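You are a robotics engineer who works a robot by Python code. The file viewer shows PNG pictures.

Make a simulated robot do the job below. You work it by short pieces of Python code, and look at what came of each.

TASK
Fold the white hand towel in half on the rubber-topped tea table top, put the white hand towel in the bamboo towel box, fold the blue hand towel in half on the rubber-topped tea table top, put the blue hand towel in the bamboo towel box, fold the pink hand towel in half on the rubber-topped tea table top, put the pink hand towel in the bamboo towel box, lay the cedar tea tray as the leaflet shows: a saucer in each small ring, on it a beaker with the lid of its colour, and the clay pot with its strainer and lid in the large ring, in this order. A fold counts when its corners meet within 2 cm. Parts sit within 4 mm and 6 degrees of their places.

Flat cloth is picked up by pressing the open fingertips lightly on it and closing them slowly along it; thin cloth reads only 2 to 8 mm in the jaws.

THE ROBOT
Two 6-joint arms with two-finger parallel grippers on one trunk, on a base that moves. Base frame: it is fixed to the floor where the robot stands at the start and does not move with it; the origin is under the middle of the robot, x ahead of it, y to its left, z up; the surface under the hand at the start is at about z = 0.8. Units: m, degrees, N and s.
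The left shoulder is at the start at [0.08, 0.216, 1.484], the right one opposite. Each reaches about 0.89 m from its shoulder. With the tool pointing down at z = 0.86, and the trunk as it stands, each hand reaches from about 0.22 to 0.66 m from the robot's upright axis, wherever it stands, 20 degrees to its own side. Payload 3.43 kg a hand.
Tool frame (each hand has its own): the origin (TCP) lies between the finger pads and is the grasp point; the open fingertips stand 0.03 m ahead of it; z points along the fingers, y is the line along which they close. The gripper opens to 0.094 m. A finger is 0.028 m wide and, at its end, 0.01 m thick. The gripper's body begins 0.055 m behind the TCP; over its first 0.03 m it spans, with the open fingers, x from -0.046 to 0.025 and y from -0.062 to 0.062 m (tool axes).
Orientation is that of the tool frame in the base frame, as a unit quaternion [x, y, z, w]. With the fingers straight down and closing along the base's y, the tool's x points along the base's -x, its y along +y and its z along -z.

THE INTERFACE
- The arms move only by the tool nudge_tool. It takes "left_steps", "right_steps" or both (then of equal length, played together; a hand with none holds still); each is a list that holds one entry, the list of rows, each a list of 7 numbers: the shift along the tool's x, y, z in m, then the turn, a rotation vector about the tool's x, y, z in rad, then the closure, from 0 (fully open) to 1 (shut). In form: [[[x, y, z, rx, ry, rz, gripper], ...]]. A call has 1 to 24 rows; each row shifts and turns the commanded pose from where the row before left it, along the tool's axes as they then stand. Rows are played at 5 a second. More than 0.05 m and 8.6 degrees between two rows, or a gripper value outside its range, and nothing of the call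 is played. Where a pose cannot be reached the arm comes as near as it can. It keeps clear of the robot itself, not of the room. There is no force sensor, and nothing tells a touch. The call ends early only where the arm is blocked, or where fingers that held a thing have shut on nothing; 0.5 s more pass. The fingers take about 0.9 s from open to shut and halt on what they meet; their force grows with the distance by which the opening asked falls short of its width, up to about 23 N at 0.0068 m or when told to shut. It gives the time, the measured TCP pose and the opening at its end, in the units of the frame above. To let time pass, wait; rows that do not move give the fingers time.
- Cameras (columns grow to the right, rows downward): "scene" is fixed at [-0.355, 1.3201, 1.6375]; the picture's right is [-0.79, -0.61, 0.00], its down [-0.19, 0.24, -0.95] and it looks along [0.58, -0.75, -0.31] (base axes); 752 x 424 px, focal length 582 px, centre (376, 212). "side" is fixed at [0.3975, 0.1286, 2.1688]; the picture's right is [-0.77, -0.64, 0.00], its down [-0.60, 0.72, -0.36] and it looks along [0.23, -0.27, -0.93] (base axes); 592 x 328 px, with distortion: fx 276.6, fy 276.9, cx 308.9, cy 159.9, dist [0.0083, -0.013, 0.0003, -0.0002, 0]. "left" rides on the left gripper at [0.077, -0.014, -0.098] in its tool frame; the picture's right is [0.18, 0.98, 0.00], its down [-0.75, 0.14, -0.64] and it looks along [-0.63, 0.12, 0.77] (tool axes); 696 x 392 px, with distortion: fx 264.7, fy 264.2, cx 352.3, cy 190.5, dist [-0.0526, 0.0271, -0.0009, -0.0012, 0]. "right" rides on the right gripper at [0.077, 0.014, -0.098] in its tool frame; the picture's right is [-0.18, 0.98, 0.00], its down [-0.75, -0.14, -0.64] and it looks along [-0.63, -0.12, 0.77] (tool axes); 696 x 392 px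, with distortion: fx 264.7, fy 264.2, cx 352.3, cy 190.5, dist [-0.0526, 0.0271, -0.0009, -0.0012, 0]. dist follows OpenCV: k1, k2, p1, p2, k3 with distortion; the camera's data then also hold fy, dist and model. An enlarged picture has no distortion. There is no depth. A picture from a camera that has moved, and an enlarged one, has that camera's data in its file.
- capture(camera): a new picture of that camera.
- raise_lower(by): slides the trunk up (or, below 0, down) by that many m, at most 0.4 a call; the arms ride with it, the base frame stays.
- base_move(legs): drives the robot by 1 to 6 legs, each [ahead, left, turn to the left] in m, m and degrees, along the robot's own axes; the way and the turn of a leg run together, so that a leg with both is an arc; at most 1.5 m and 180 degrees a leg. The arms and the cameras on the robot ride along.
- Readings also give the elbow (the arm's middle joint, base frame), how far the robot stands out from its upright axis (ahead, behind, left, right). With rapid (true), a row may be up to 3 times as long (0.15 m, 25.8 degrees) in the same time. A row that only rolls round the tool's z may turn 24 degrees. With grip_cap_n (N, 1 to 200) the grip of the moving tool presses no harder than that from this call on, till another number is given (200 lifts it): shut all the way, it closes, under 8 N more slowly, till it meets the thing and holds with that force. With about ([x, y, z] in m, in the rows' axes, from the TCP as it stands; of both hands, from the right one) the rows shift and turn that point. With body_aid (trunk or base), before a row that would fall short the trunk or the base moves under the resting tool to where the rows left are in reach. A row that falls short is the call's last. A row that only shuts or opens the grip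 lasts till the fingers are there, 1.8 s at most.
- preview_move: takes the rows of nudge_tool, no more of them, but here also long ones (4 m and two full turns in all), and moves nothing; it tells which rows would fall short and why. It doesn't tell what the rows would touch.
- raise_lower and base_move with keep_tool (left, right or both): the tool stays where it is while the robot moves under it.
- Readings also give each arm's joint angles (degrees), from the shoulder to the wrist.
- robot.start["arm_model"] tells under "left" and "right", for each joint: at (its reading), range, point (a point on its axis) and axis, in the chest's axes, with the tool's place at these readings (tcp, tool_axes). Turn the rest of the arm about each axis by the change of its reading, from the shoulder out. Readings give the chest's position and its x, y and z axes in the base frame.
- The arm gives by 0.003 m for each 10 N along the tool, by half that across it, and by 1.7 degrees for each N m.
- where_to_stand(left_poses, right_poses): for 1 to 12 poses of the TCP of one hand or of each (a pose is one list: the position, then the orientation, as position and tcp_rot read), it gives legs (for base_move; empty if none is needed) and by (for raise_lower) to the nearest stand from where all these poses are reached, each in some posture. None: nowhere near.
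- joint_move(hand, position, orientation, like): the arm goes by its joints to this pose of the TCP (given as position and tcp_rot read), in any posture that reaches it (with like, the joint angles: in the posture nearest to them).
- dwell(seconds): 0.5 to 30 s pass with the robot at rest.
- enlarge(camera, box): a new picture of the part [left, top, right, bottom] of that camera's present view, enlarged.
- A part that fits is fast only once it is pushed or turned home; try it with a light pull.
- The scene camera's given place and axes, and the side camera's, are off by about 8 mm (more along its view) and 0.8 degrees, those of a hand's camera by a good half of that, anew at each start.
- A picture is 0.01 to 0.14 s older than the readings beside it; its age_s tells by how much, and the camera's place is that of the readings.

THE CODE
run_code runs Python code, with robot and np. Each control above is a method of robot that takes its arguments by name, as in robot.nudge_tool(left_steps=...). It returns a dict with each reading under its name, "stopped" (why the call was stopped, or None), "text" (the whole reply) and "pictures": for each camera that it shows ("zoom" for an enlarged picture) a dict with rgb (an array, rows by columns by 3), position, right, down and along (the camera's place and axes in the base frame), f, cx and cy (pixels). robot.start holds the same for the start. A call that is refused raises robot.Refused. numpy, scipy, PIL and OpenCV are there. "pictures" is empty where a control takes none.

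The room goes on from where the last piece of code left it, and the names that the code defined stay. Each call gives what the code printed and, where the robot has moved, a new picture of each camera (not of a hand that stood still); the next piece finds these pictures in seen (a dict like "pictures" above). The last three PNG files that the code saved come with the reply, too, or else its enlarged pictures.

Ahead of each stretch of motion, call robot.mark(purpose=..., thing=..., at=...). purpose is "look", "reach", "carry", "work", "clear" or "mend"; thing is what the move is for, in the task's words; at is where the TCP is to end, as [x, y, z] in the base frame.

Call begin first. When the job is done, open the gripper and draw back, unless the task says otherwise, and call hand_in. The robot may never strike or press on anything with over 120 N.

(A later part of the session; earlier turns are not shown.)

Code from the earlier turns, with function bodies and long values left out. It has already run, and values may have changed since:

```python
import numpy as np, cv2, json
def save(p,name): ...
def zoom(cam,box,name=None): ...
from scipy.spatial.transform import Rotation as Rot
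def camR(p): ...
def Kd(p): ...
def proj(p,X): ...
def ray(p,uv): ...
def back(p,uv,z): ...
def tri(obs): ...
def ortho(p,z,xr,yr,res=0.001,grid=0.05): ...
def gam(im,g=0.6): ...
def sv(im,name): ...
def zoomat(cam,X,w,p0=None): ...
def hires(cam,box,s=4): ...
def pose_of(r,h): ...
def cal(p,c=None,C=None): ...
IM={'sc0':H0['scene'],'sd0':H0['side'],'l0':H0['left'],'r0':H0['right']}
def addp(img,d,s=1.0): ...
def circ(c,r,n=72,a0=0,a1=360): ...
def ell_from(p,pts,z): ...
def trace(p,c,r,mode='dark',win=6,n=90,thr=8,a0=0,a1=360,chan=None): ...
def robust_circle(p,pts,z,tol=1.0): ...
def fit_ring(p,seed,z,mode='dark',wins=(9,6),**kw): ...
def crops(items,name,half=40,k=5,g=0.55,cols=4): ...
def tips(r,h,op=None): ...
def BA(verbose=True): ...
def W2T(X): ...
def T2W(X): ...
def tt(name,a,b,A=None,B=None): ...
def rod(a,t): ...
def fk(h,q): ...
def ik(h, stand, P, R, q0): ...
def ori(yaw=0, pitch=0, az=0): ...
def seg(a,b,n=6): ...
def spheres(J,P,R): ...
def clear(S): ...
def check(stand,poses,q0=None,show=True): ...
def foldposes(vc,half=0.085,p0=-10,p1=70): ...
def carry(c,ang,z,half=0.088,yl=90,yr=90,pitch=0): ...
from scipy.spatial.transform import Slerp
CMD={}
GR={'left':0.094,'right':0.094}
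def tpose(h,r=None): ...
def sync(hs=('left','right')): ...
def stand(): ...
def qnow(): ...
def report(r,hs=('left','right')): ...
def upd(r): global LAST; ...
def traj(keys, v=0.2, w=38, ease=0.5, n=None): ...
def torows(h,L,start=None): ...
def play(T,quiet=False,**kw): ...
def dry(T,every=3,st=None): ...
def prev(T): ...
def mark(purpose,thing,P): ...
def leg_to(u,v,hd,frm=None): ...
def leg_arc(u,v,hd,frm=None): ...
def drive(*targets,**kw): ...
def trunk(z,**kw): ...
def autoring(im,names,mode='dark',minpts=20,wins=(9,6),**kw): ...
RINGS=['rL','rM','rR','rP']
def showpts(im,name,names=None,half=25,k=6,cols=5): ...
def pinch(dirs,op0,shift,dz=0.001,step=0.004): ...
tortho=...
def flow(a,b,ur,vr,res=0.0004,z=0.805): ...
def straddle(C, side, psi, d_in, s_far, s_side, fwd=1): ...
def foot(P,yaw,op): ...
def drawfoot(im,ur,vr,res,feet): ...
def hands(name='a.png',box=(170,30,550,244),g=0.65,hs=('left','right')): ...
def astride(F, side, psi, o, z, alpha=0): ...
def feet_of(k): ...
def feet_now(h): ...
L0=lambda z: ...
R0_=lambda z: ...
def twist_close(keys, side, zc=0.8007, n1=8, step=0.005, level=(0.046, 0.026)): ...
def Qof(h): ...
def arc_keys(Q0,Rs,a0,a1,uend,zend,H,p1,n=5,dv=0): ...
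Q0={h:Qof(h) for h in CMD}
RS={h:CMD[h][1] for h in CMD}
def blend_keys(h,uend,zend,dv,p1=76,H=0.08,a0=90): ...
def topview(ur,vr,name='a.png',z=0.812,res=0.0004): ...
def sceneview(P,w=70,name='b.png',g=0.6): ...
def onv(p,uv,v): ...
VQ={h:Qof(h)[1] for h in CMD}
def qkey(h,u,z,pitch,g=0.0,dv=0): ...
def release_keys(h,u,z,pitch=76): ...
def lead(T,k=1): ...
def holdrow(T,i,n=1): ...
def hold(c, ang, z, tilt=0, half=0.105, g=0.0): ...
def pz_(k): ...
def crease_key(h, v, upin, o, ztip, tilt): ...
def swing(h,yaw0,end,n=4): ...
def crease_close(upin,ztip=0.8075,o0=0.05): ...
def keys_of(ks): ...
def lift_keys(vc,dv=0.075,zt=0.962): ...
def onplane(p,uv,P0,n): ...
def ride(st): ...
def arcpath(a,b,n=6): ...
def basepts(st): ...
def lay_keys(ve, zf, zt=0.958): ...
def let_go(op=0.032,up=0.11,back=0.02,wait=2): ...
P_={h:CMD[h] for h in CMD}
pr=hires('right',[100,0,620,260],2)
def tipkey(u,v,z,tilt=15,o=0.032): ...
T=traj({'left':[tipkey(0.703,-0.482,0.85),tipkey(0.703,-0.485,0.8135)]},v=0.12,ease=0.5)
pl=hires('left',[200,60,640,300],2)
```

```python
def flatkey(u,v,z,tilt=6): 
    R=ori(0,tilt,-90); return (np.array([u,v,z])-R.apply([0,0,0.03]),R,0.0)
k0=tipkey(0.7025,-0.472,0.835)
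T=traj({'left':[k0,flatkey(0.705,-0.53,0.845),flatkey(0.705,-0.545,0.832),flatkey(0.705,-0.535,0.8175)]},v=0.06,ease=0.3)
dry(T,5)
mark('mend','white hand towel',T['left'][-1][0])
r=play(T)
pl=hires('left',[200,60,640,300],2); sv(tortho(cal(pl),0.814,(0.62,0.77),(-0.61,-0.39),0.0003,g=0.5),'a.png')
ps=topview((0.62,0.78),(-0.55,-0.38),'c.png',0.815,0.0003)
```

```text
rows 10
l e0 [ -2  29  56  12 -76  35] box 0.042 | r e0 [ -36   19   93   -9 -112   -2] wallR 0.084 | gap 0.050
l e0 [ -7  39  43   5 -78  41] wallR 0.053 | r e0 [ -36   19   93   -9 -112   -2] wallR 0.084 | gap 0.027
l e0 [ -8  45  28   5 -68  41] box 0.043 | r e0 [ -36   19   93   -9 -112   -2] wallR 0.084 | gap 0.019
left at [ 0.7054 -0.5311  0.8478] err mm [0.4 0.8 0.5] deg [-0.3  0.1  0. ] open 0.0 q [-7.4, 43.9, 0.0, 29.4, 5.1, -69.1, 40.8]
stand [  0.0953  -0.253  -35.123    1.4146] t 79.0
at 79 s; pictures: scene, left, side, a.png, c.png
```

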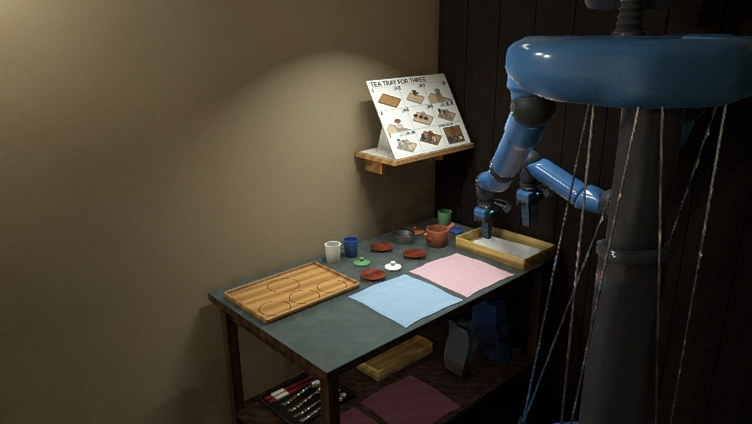

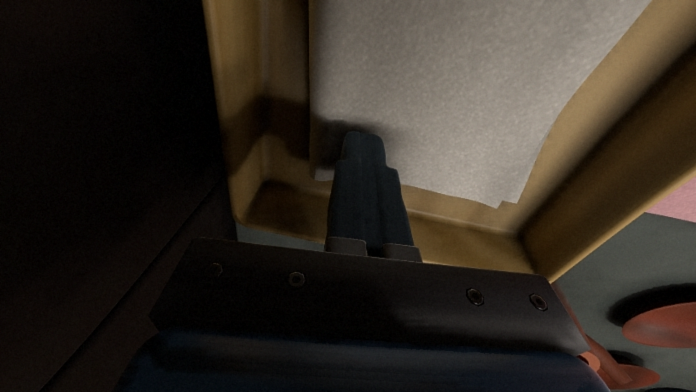

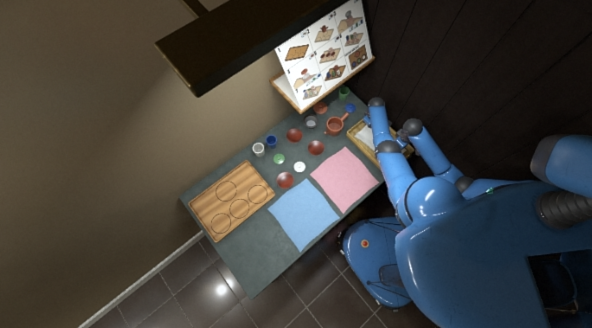

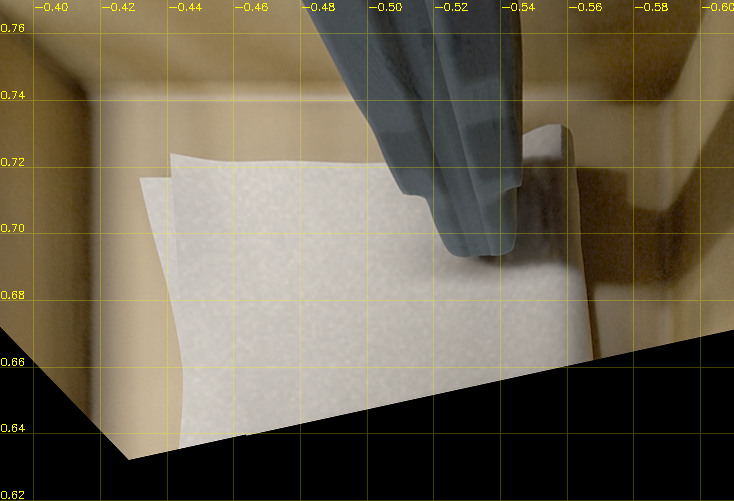

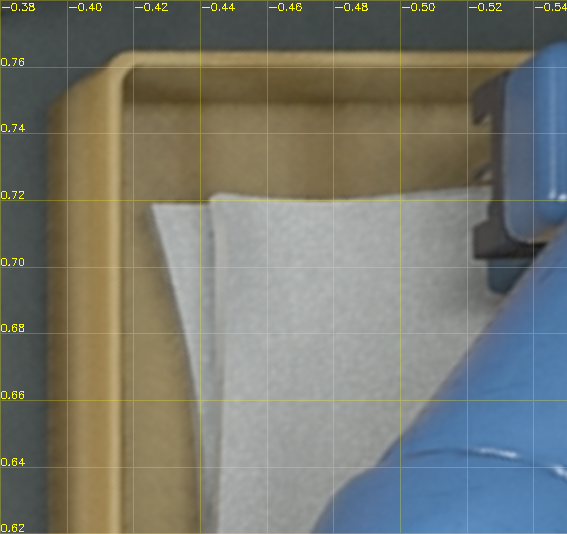

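```python
mark('clear','white hand towel',[0.70,-0.495,0.968])
T=traj({'left':[(CMD['left'][0]+[0,0.008,0.04],CMD['left'][1],0.0),(np.array([0.695,-0.48,0.968]),ori(0,6,-90),0.04)]},v=0.16,ease=0.4)
r=play(T)
def fold_pose(vq,yaw,u,z,pitch):
    R=Rot.from_rotvec([0,-np.radians(pitch),0])*ori(yaw); return (np.array([u,vq,z])-R.apply([0.014,0,0.03]),R)
for st in [(0.078,0.05,0,1.4146),(0.06,0.05,0,1.4146)]:
    print(st)
    check(st,[{'left':fold_pose(0.155,49,*k),'right':fold_pose(-0.055,-45,*k)} for k in[(0.686,0.8,0),(0.66,0.86,15),(0.58,0.895,42),(0.55,0.868,58),(0.527,0.843,70),(0.505,0.828,76),(0.47,0.845,76),(0.46,0.87,70)]],{'left':np.array([-11,33,0,66,0,-100,60.]),'right':np.array([-11,33,0,66,0,-100,56.])})
IM['sc1']=hires('scene',[345,140,490,290],6); sv(gam(IM['sc1']['rgb'],0.7),'a.png')
pl=hires('left',[200,0,640,220],2); sv(tortho(cal(pl),0.814,(0.62,0.77),(-0.61,-0.39),0.0003,g=0.5),'b.png')
```

```text
left at [ 0.6949 -0.479   0.9686] err mm [-0.1  1.   0.6] deg [ 0.1 -0.   0. ] open 0.0396 q [-4.2, 30.2, 0.0, 75.9, 4.7, -102.4, 40.5]
stand [  0.0955  -0.2529 -35.123    1.4146] t 80.7
(0.078, 0.05, 0, 1.4146)
l e0 [-11  37  39   0 -76  60] table 0.074 | r e0 [-11  37  39   0 -76  56] table 0.074 | gap 0.058
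l e0 [-13  17  81  -3 -84  61] table 0.128 | r e0 [-13  17  81  -3 -84  58] table 0.129 | gap 0.058
l e0 [-20 -10 111 -15 -62  72] table 0.136 | r e0 [-20 -10 111 -15 -62  68] table 0.136 | gap 0.058
l e0 [-27 -20 106 -39 -37  97] table 0.078 | r e0 [-27 -20 106 -39 -37  93] table 0.076 | gap 0.058
l e0 [-33 -23  95 -81 -32 142] table 0.040 | r e0 [-34 -23  95 -81 -32 137] table 0.042 | gap 0.058
l e0 [ -39  -24   87 -101  -39  164] table 0.027 | r e0 [ -40  -24   87 -100  -39  160] table 0.029 | gap 0.058
l e0 [-49 -28  93 -94 -47 160] table 0.064 | r e0 [-49 -28  94 -94 -48 156] table 0.065 | gap 0.058
l e0 [-50 -32 105 -78 -47 144] table 0.095 | r e0 [-50 -32 105 -78 -47 140] table 0.097 | gap 0.058
(0.06, 0.05, 0, 1.4146)
l e0 [-10  45  24   0 -69  59] table 0.074 | r e0 [-10  45  23   0 -68  55] table 0.074 | gap 0.058
l e0 [-12  20  77  -3 -82  61] table 0.128 | r e0 [-12  20  77  -3 -82  57] table 0.129 | gap 0.058
l e0 [-19  -8 109 -14 -62  70] table 0.136 | r e0 [-19  -8 109 -14 -62  66] table 0.136 | gap 0.058
l e0 [-25 -18 104 -37 -37  94] table 0.078 | r e0 [-25 -18 104 -37 -37  90] table 0.076 | gap 0.058
l e0 [-31 -21  93 -80 -29 139] table 0.040 | r e0 [-31 -21  93 -80 -29 135] table 0.042 | gap 0.058
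l e0 [ -36  -22   86 -102  -35  164] table 0.027 | r e0 [ -36  -22   86 -102  -35  159] table 0.029 | gap 0.058
l e0 [-44 -27  93 -96 -42 160] table 0.064 | r e0 [-44 -27  93 -95 -43 155] table 0.065 | gap 0.058
l e0 [-44 -30 104 -78 -42 141] table 0.095 | r e0 [-44 -30 104 -78 -42 137] table 0.097 | gap 0.058
at 81 s; pictures: scene, left, side, a.png, b.png
```

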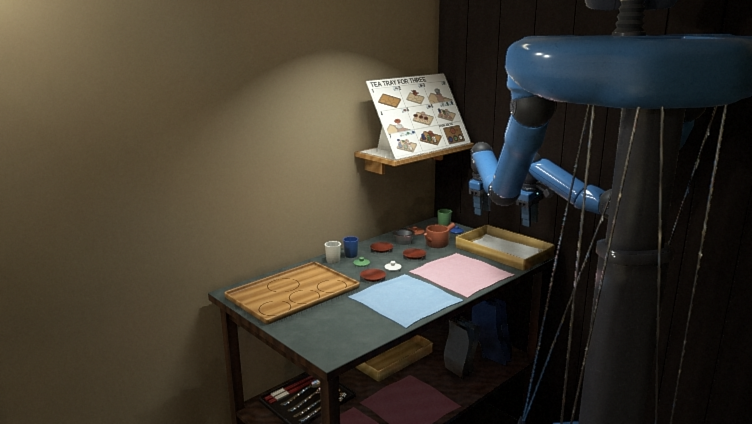

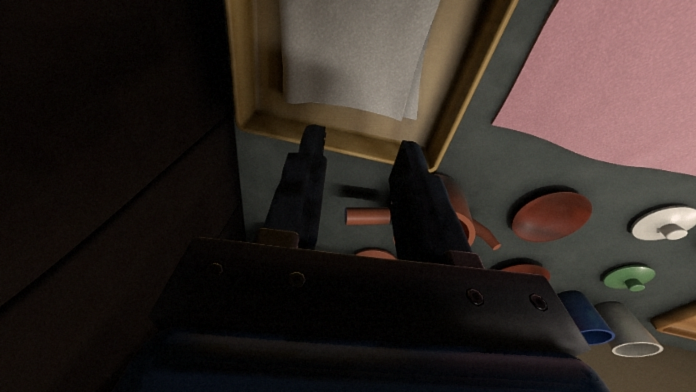

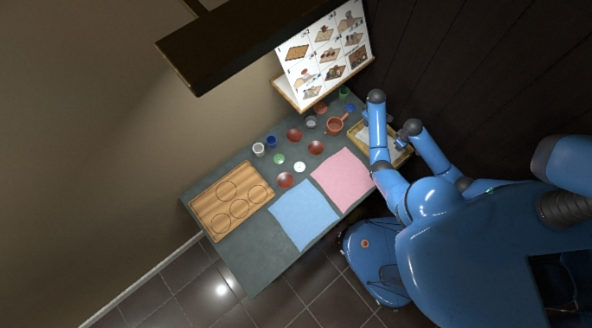

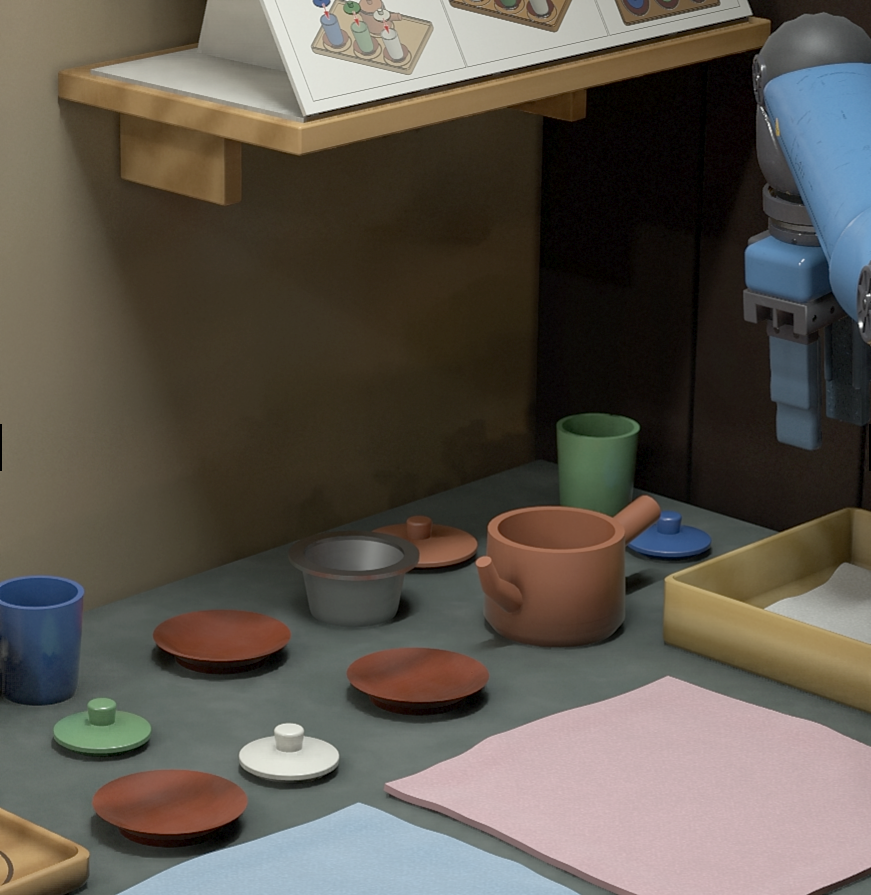

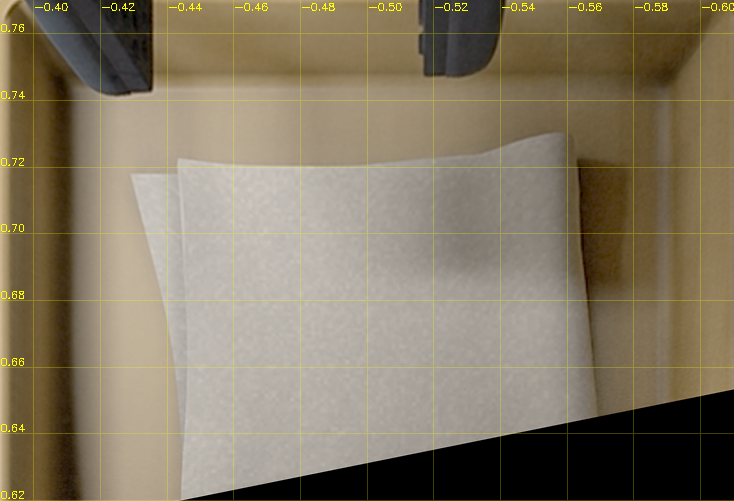

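```python
def pathcheck(st1,n=4):
    for st in arcpath(stand()[:3],st1,n):
        k=ride(st); B=basepts(st); print(np.round(st,3),'base u %.3f v %.3f'%(B[:,0].max(),B[:,1].min()),k['left'][0].round(3),k['right'][0].round(3),end=' '); check((*st,stand()[3]),[k],qnow())
BL=(0.078,0.05,0)
pathcheck(BL)
mark('reach','blue hand towel',[0.676,0.177,0.83])
r=drive(BL)
ur,vr=(0.42,0.80),(-0.14,0.22)
p=cal(IM['sd1']); im=tortho(p,0.805,ur,vr,0.0004)
LB=lambda z:astride((0.7150,0.1525),1,75,0.09,z); RB=lambda z:astride((0.7125,-0.037),-1,45,0.064,z,14)
sv(drawfoot(tortho(cal(IM['r1']),0.805,(0.58,0.80),vr,0.0003),(0.58,0.80),vr,0.0003,feet_of(LB(0.8))+feet_of(RB(0.8))),'a.png')
sv(drawfoot(tortho(cal(IM['l0']),0.805,(0.58,0.80),vr,0.0003),(0.58,0.80),vr,0.0003,feet_of(LB(0.8))+feet_of(RB(0.8))),'b.png')
```

```text
[  0.109  -0.177 -26.342] base u 0.411 v -0.523 [ 0.736 -0.31   0.968] [ 0.545 -0.357  0.968] l e0 [  -4   30   76    5 -102   40] shelf 0.064 | r e0 [ -36   19   93   -9 -112   -2] wallR 0.170 | gap 0.039
[  0.11   -0.1   -17.562] base u 0.386 v -0.440 [ 0.75  -0.136  0.968] [ 0.569 -0.211  0.968] l e0 [  -4   30   76    5 -102   40] shelf 0.067 | r e0 [ -36   19   93   -9 -112   -2] table 0.207 | gap 0.039
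[ 0.1   -0.024 -8.781] base u 0.351 v -0.351 [0.738 0.039 0.968] [ 0.57  -0.064  0.968] l e0 [  -4   30   76    5 -102   40] shelf 0.190 | r e0 [ -36   19   93   -9 -112   -2] table 0.207 | gap 0.039
[0.078 0.05  0.   ] base u 0.303 v -0.255 [0.699 0.209 0.968] [0.549 0.082 0.968] l e0 [  -4   30   76    5 -102   40] table 0.208 | r e0 [ -36   19   93   -9 -112   -2] table 0.207 | gap 0.039
legs [[-0.11, 0.288, 35.123]] stand [0.0773 0.0549 0.4714 1.4146] [0.084, 0.0403, -9.1] t 83.8
at 84 s; pictures: scene, right, left, side, a.png, b.png
```

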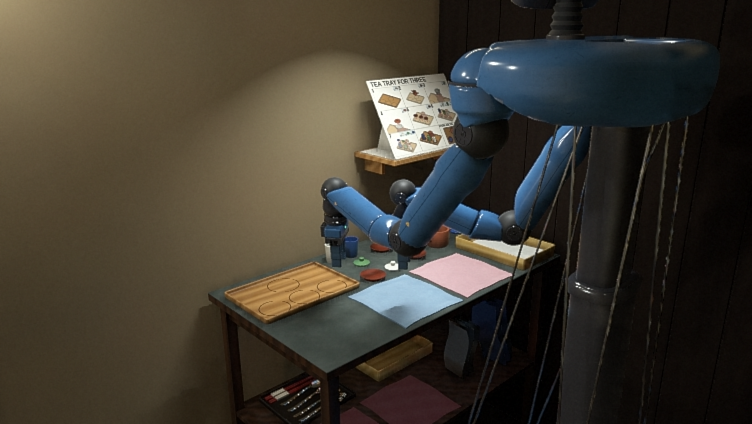

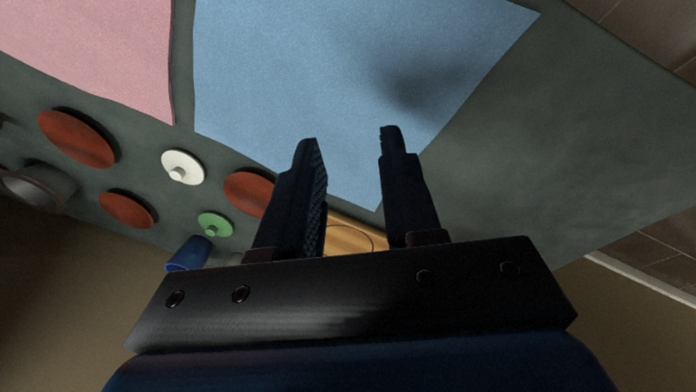

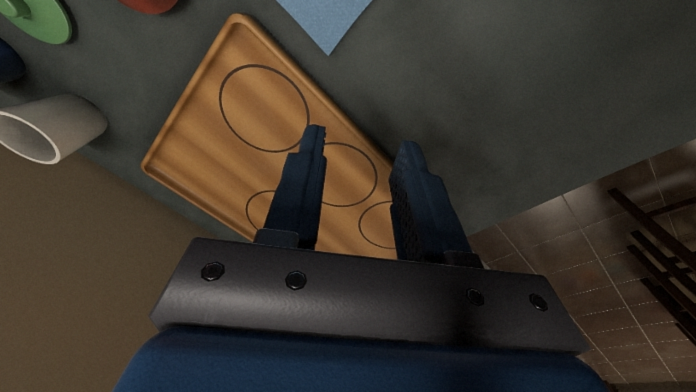

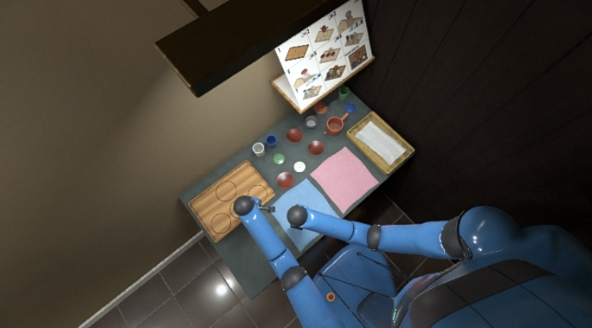

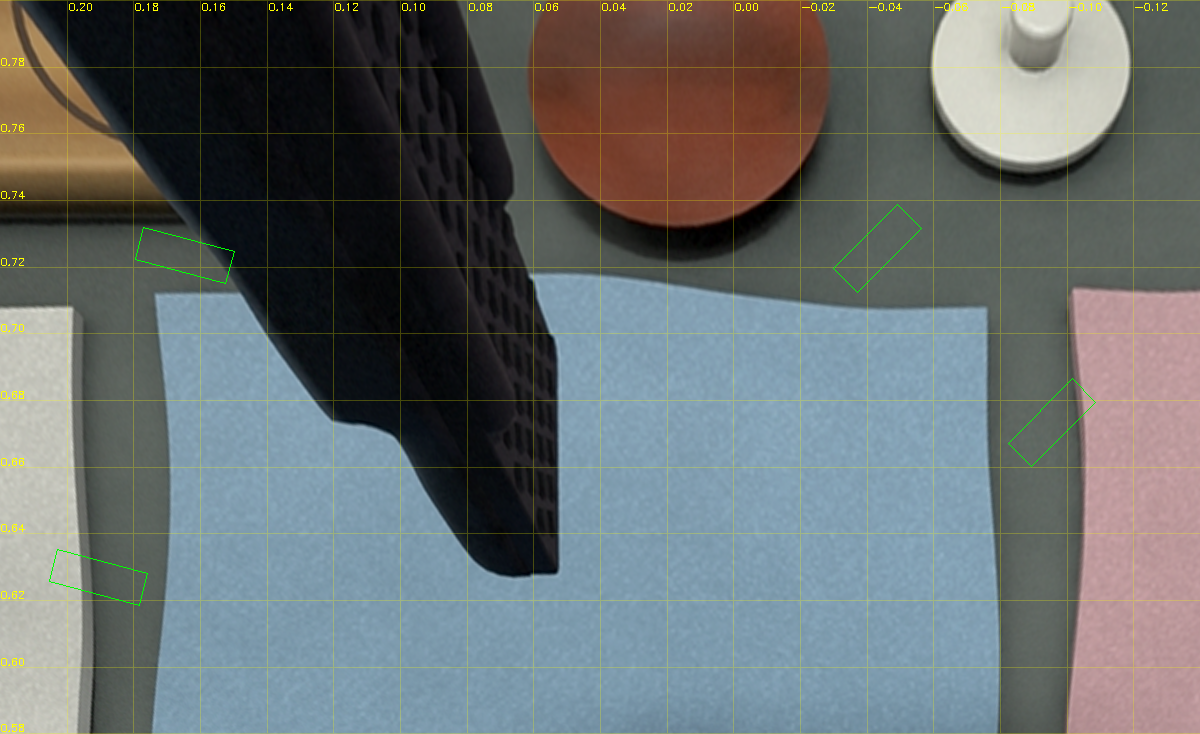

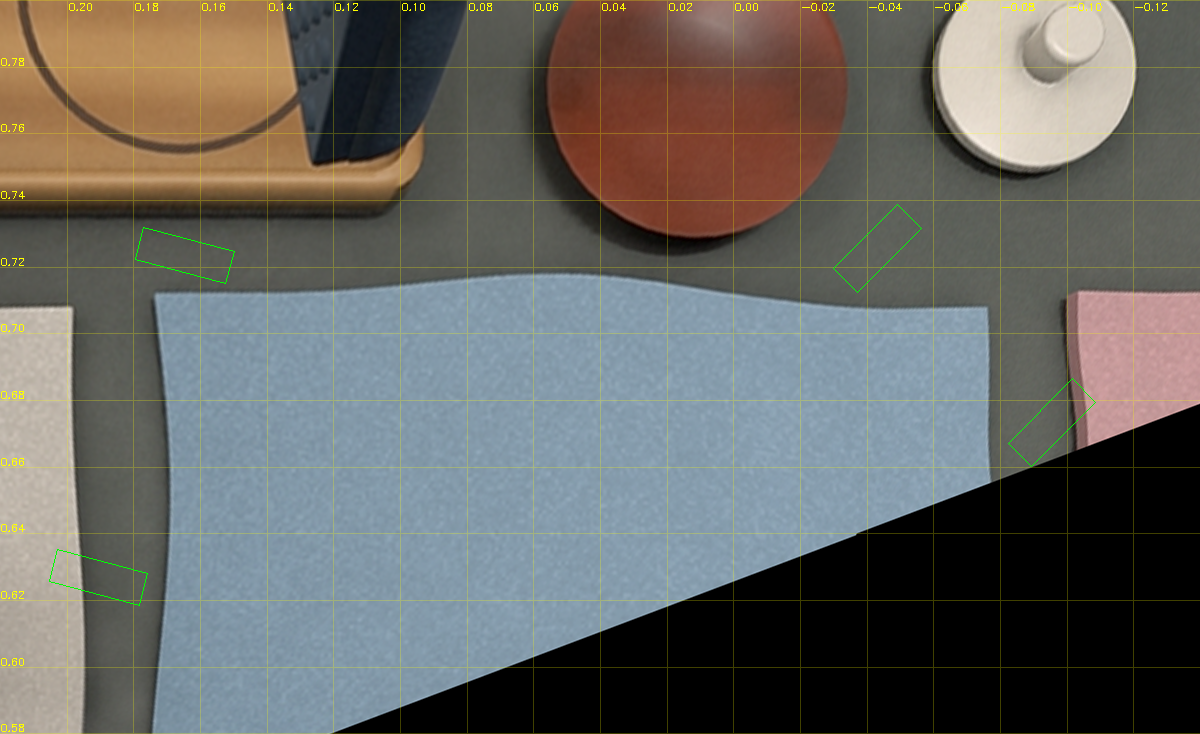

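```python
IM['l3']=hires('left',[0,0,480,260],2.5); autoring('l3',RINGS,wins=(10,8))
IM['r3']=hires('right',[0,0,420,280],2.5)
ps=topview((0.42,0.78),(-0.64,-0.36),'c.png',0.815,0.0005)
LB=lambda z:astride((0.7155,0.1505),1,75,0.09,z); RB=lambda z:astride((0.712,-0.036),-1,45,0.063,z,15)
def mid(h,k,z,f=0.75):
    P0,R0_=CMD[h]; P=P0+(k[0]-P0)*f; P[2]=z; return (P,Slerp([0,1],Rot.concatenate([R0_,k[1]]))(f),GR[h]+(k[2]-GR[h])*f)
T=traj({'left':[mid('left',LB(0.83),0.905,0.8),LB(0.828)],'right':[mid('right',RB(0.83),0.905,0.8),RB(0.828)]},v=0.18,w=40)
dry(T,3)
r=play(T)
for h in CMD: print(np.array(feet_now(h)).round(4).reshape(-1,3).tolist())
```

```text
l3 rL 45 [1.1 0.  0. ] -0.0 True
l3 rM 56 [1.3 0.1 0. ] -0.0 True
l3 rR 81 [1.5 0.1 0. ] 0.0 True
l3 rP 31 [1.3 0.3 0. ] 0.0 True
rows 13
l e0 [  -4   30   76    4 -102   42] table 0.209 | r e0 [ -35   19   93   -9 -112   -1] table 0.207 | gap 0.040
l e0 [  -6   30   75    3 -102   53] table 0.201 | r e0 [ -30   20   91  -10 -108   13] table 0.199 | gap 0.019
l e0 [ -8  29  72   2 -99  65] table 0.178 | r e0 [ -24   21   84  -11 -100   30] table 0.176 | gap 0.020
l e0 [-10  29  66   0 -94  78] table 0.144 | r e0 [-18  24  73 -12 -90  49] table 0.144 | gap 0.048
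l e0 [-11  30  56   0 -86  85] table 0.102 | r e0 [-15  27  60 -13 -80  62] table 0.104 | gap 0.040
left at [0.6757 0.1737 0.8579] err mm [ 0.  -1.9 -0.1] deg [-0.1  0.1 -0.1] open 0.0888 q [-10.8, 30.0, 0.0, 56.5, 0.1, -86.5, 85.3]
right at [ 0.694 -0.064  0.86 ] err mm [ 0.2 -1.7 -0.6] deg [-0.3 -0.   0.2] open 0.0638 q [-14.9, 27.4, 0.0, 59.9, -13.5, -80.1, 61.7]
stand [0.0781 0.0529 0.4535 1.4146] t 87.1
[[0.6291, 0.1718, 0.828], [0.6364, 0.1988, 0.8279], [0.6268, 0.2014, 0.8279], [0.6195, 0.1744, 0.828], [0.7149, 0.1486, 0.8279], [0.7222, 0.1756, 0.8278], [0.7318, 0.173, 0.8278], [0.7245, 0.146, 0.8279]]
[[0.7125, -0.0375, 0.8273], [0.7316, -0.0565, 0.8346], [0.7387, -0.0494, 0.8346], [0.7195, -0.0304, 0.8273], [0.6675, -0.0827, 0.8275], [0.6866, -0.1017, 0.8348], [0.6796, -0.1088, 0.8348], [0.6604, -0.0898, 0.8275]]
at 87 s; pictures: scene, right, left, side, c.png
```

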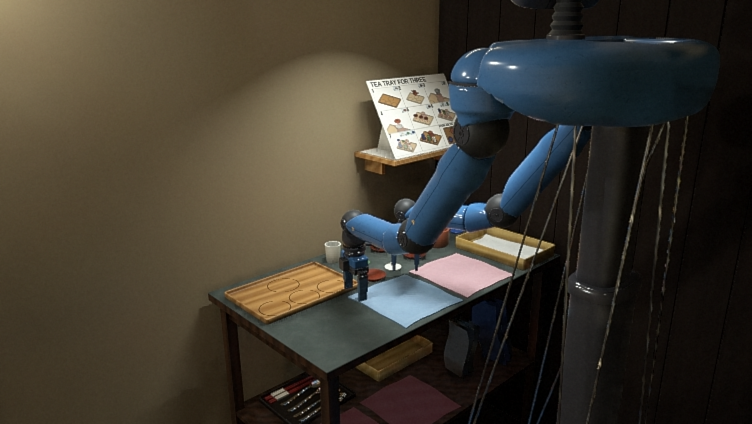

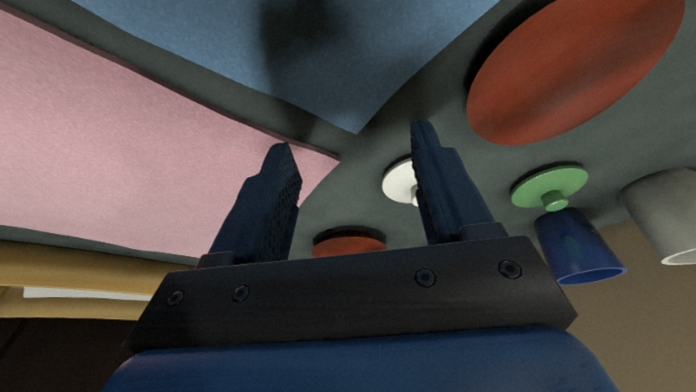

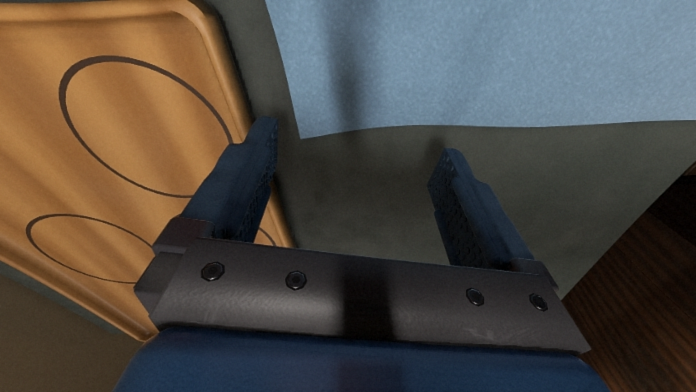

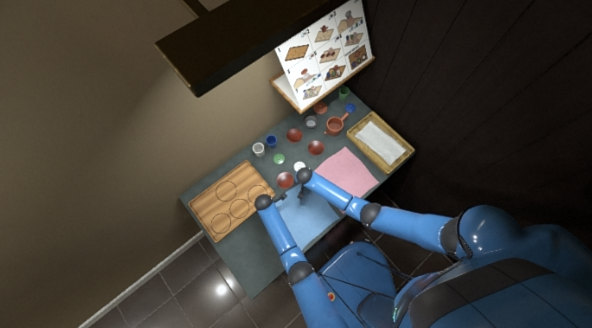

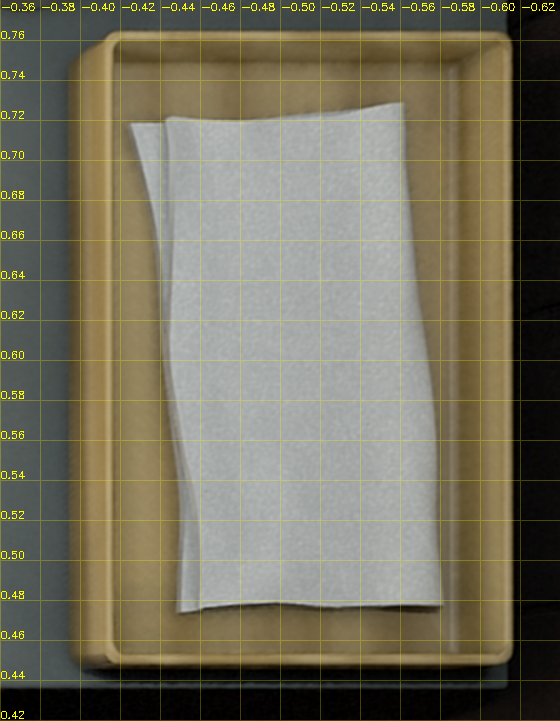

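```python
IM['l4']=hires('left',[0,0,420,280],2.5); autoring('l4',RINGS,wins=(16,14))
showpts('l4','a.png',['bFL'])
sync()
r=play(traj({'left':[LB(0.8125)],'right':[RB(0.8125)]},v=0.06,ease=0.2))
if all(tpose(h)[0][2]-CMD[h][0][2]<0.0025 for h in CMD):
    r=play(traj({'left':[LB(0.7995)],'right':[RB(0.7995)]},v=0.04,ease=0.2))
for h in CMD: print(np.array(feet_now(h)).round(4).reshape(-1,3).tolist())
low={h:np.array(feet_now(h))[:,:,2].min() for h in CMD}; print(low)
if max(low.values())<0.8018:
    TL=twist_close([(0.7155,0.1505,75,0.09,0),(0.7125,0.139,65,0.076,0),(0.7072,0.1355,49,0.056,0)],1,0.8002)
    TR=twist_close([(0.712,-0.036,45,0.063,15),(0.7085,-0.0375,45,0.056,15)],-1,0.8002,n1=2)
    TR=[(TR[0][0],TR[0][1],0.063)]*(len(TL)-len(TR))+TR
    T={'left':TL,'right':TR}
    mark('work','blue hand towel',T['left'][-1][0])
    r=play(T)
hands('b.png');
```

```text
l4 rR 69 [1.4 1.  0. ] 0.0 True
l4 rP 53 [1.3 1.3 0. ] 0.0 True
l4 [('bFL', [740.2, 343.2])]
left at [0.6759 0.176  0.8427] err mm [0.2 0.3 0.2] deg [-0.1  0.1 -0.1] open 0.0888 q [-10.6, 30.7, 0.0, 52.5, 0.1, -83.2, 85.1]
right at [ 0.6939 -0.062   0.845 ] err mm [ 0.1  0.3 -0.1] deg [ 0.2  0.  -0.3] open 0.0638 q [-15.0, 28.1, 0.0, 56.0, -13.3, -77.0, 63.0]
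stand [0.078  0.0531 0.4535 1.4146] t 88.1
left at [0.6764 0.176  0.8303] err mm [0.8 0.3 0.8] deg [ 0.  -0.  -0.1] open 0.0884 q [-10.6, 31.7, 0.0, 48.5, 0.0, -80.2, 85.0]
right at [ 0.6942 -0.0619  0.8333] err mm [0.4 0.4 1.2] deg [ 0.1  0.1 -0.3] open 0.064 q [-15.0, 29.0, 0.0, 52.3, -13.5, -74.4, 63.6]
stand [0.0776 0.053  0.4479 1.4147] t 89.3
[[0.6301, 0.174, 0.8003], [0.6374, 0.201, 0.8003], [0.6277, 0.2036, 0.8003], [0.6204, 0.1766, 0.8003], [0.7154, 0.151, 0.8003], [0.7227, 0.178, 0.8003], [0.7324, 0.1754, 0.8003], [0.7251, 0.1484, 0.8003]]
[[0.7129, -0.0353, 0.8007], [0.7319, -0.0546, 0.8079], [0.739, -0.0475, 0.8079], [0.72, -0.0283, 0.8007], [0.6673, -0.0803, 0.8007], [0.6863, -0.0996, 0.8079], [0.6792, -0.1066, 0.8079], [0.6602, -0.0873, 0.8007]]
{'left': np.float64(0.8002999999999999), 'right': np.float64(0.8007046015235759)}
left at [0.695  0.1646 0.8303] err mm [-0.2  0.2  0.1] deg [ 0.  0. -0.] open 0.0036 q [-11.4, 37.7, 0.0, 37.9, 0.0, -75.6, 60.0]
right at [ 0.6984 -0.0667  0.8306] err mm [-0.2  0.5  0.4] deg [ 0.2 -0.2 -0.3] open 0.004 q [-9.5, 36.8, 0.0, 39.5, 0.1, -76.1, 55.3]
stand [0.0777 0.0529 0.4535 1.4146] t 95.3
at 95 s; pictures: scene, right, left, side, a.png, b.png
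```

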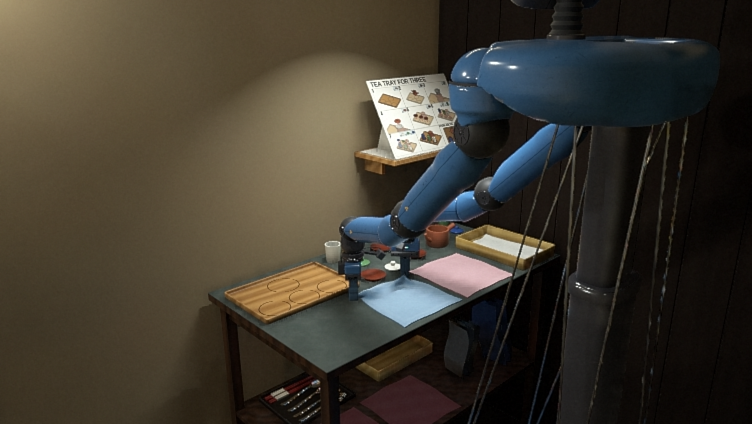

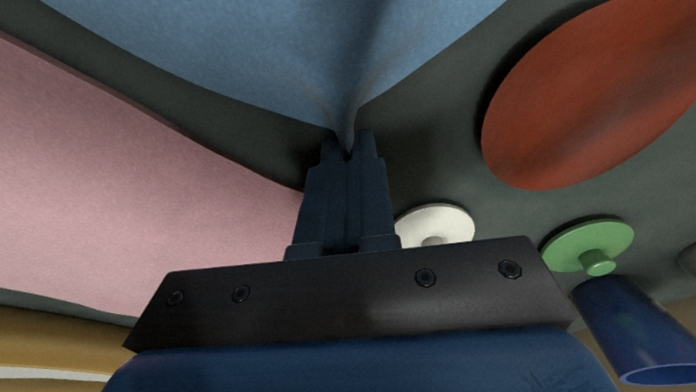

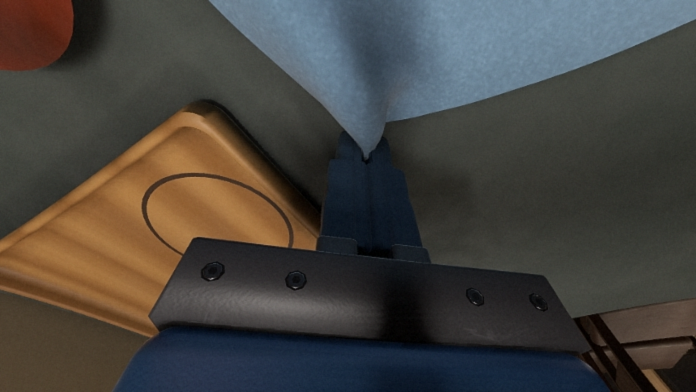

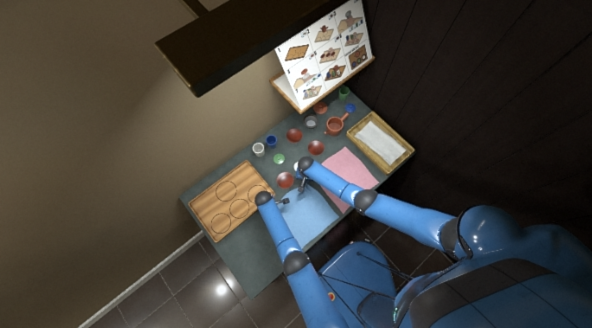

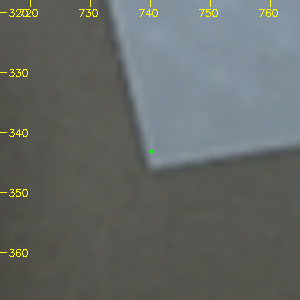

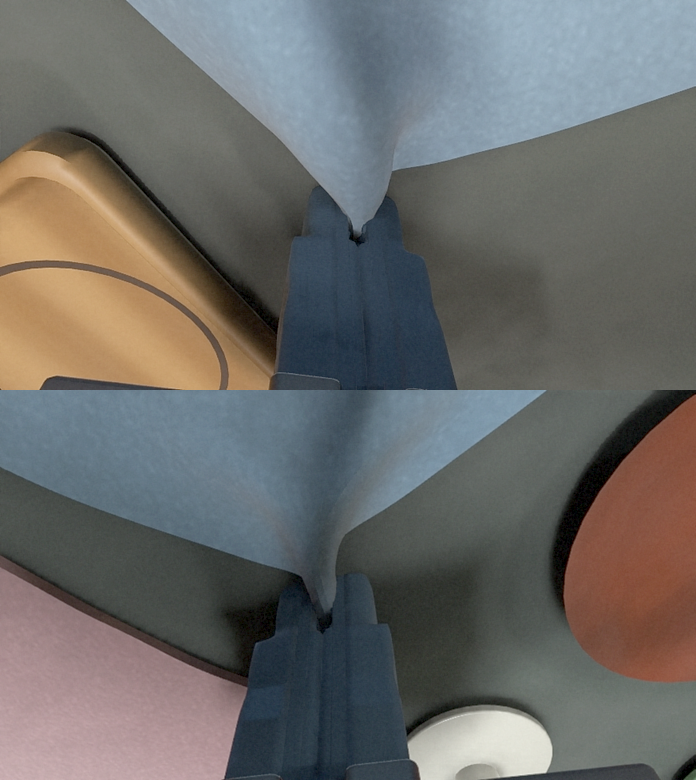

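```python
def fold_traj(dvs,p1=73):
    global Q0,RS,VQ
    Q0={h:Qof(h) for h in CMD}; RS={h:CMD[h][1] for h in CMD}; VQ={h:Q0[h][1]+dvs[h] for h in CMD}
    K=[(0.676,0.828,5,0.0),(0.652,0.862,15,0.2),(0.615,0.886,28,0.45),(0.578,0.890,43,0.7),(0.548,0.868,57,0.9),(0.526,0.843,68,1),(0.511,0.830,p1,1)]
    return traj({h:[qkey(h,u,z,p,0.0,dvs[h]*(f-1)) for u,z,p,f in K] for h in CMD},v=0.11,w=24)
T=fold_traj({'left':0.011,'right':0.010}); print(Q0)
dry(T,4); prev(T)
mark('work','blue hand towel',T['left'][-1][0])
r=play(T)
ps=topview((0.40,0.66),(-0.13,0.23)); pz=sceneview([0.53,0.16,0.81],70)
```

```text
{'left': array([0.6861, 0.1539, 0.8002]), 'right': array([ 0.6887, -0.0573,  0.8002])}
rows 19
l e0 [-12  36  42   0 -77  60] table 0.079 | r e0 [-10  35  43   0 -78  55] table 0.079 | gap 0.059
l e0 [-13  16  83  -3 -84  62] table 0.131 | r e0 [-12  15  84  -3 -85  57] table 0.132 | gap 0.059
l e0 [-17  -2 106 -10 -72  66] table 0.140 | r e0 [-17  -3 106 -10 -72  63] table 0.141 | gap 0.059
l e0 [-23 -17 110 -25 -46  81] table 0.104 | r e0 [-24 -17 110 -26 -47  80] table 0.101 | gap 0.060
l e0 [-32 -24  95 -79 -30 139] table 0.040 | r e0 [-35 -23  95 -79 -33 136] table 0.042 | gap 0.060
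l e0 [-36 -24  90 -95 -33 156] table 0.029 | r e0 [-38 -23  90 -92 -37 151] table 0.031 | gap 0.060
every row is in reach
left at [0.4852 0.1754 0.8477] err mm [ 0.2 -0.1  0.1] deg [-0.1  0.2 -0.1] open 0.0036 q [-35.5, -24.1, 0.0, 90.6, -94.2, -33.2, 155.7]
right at [ 0.4852 -0.0556  0.8483] err mm [0.  1.6 0.1] deg [ 0.3 -0.  -0.3] open 0.004 q [-39.1, -23.3, 0.0, 90.2, -91.8, -37.7, 151.2]
stand [0.0779 0.0529 0.4535 1.4146] t 99.6
at 100 s; pictures: scene, right, left, side, a.png, b.png
```

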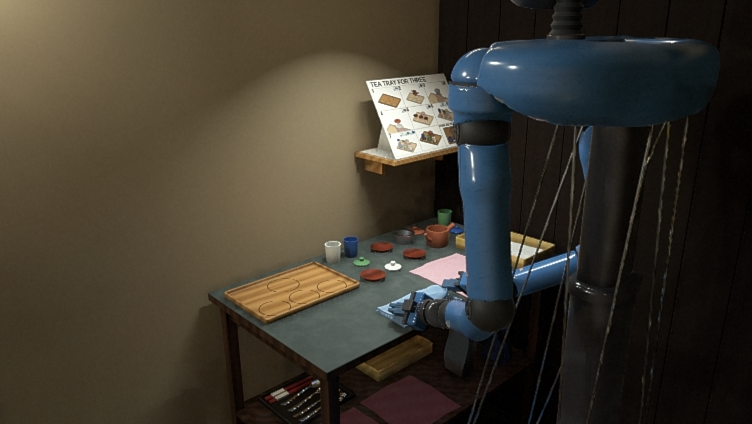

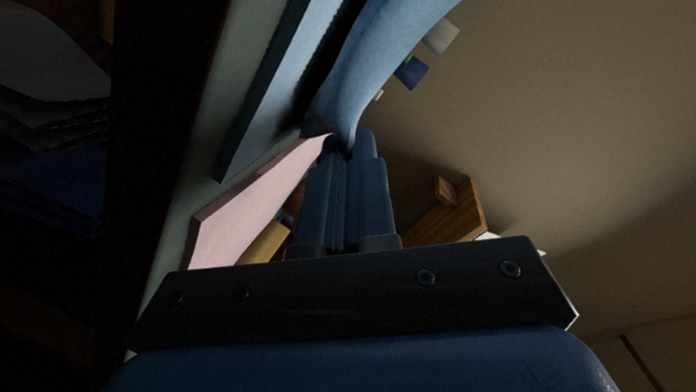

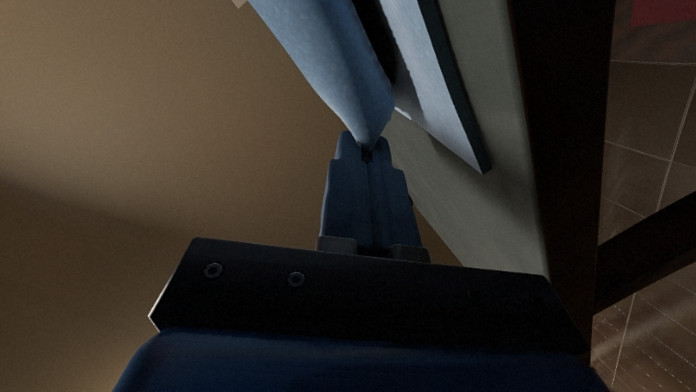

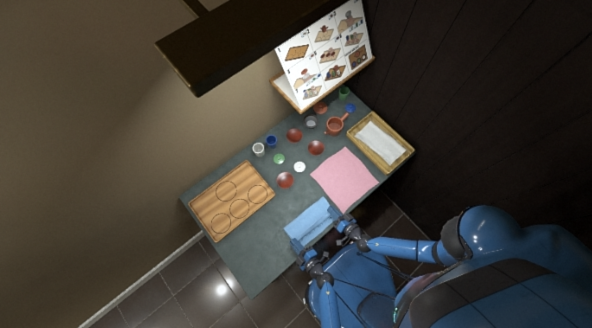

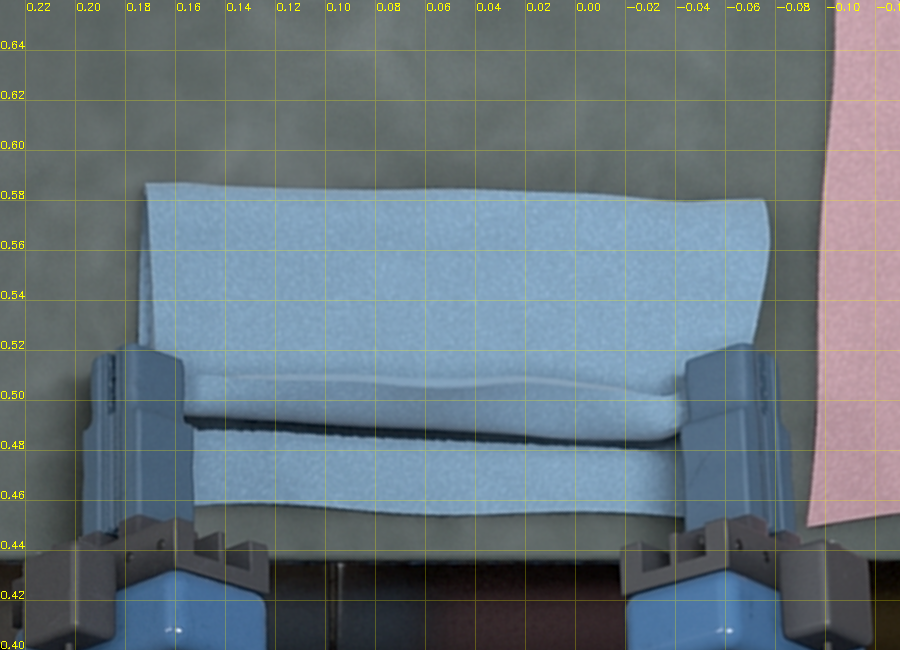

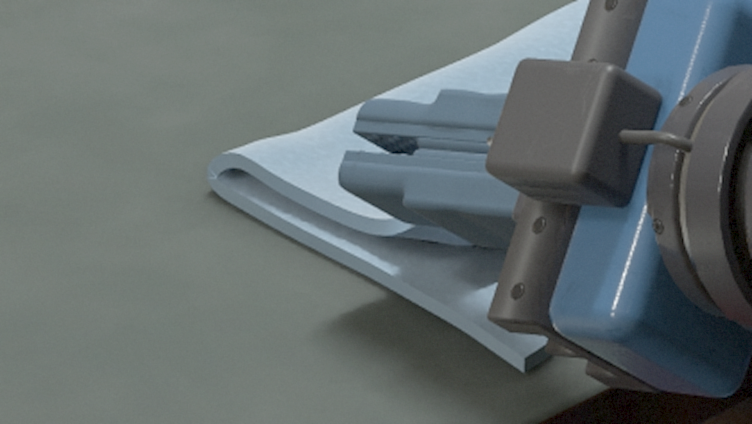

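```python
def release_traj(us,pitch=73):
    K={}
    for h,u in us.items():
        k0=qkey(h,u,0.828,pitch); R=k0[1]; y=R.apply([0,1,0]); y=y*np.sign(y[2]); P1=k0[0]+y*0.008
        K[h]=[k0,(P1,R,0.026),(P1+[-0.033,0,0.006],R,0.036),(P1+[0.436-u,0,0.03],Rot.from_rotvec([0,np.radians(4),0])*R,0.048)]
    T=traj(K,v=0.06,ease=0.3)
    i=[k for k,(p,_,g) in enumerate(T['left']) if g>=0.024][0]
    return holdrow(T,i,1)
T=release_traj({'left':0.497,'right':0.505}); dry(T,4); prev(T)
mark('clear','blue hand towel',T['left'][-1][0])
r=play(T)
ps=topview((0.40,0.66),(-0.13,0.23)); pz=sceneview([0.52,0.14,0.81],70)
```

```text
rows 12
l e0 [-37 -25  90 -95 -35 157] table 0.032 | r e0 [-39 -24  90 -93 -38 152] table 0.031 | gap 0.060
l e0 [-41 -26  93 -92 -38 155] table 0.043 | r e0 [-42 -24  92 -90 -40 150] table 0.040 | gap 0.049
l e0 [-53 -31  99 -84 -49 153] table 0.083 | r e0 [-54 -30  98 -83 -51 148] table 0.080 | gap 0.049
l e0 [-57 -34 105 -77 -53 147] table 0.107 | r e0 [-61 -33 104 -76 -57 144] table 0.108 | gap 0.049
every row is in reach
left at [0.4117 0.1703 0.8813] err mm [-0.   0.1 -0. ] deg [ 0.  -0.1 -0. ] open 0.0468 q [-57.5, -33.7, 0.0, 104.8, -77.6, -53.4, 147.4]
right at [ 0.4122 -0.0505  0.8819] err mm [0.3 1.1 0.3] deg [ 0.4 -0.1 -0.4] open 0.0468 q [-60.9, -32.3, 0.0, 104.3, -76.1, -57.8, 144.0]
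stand [0.0777 0.053  0.4535 1.4146] t 102.9
at 103 s; pictures: scene, right, left, side, a.png, b.png
```

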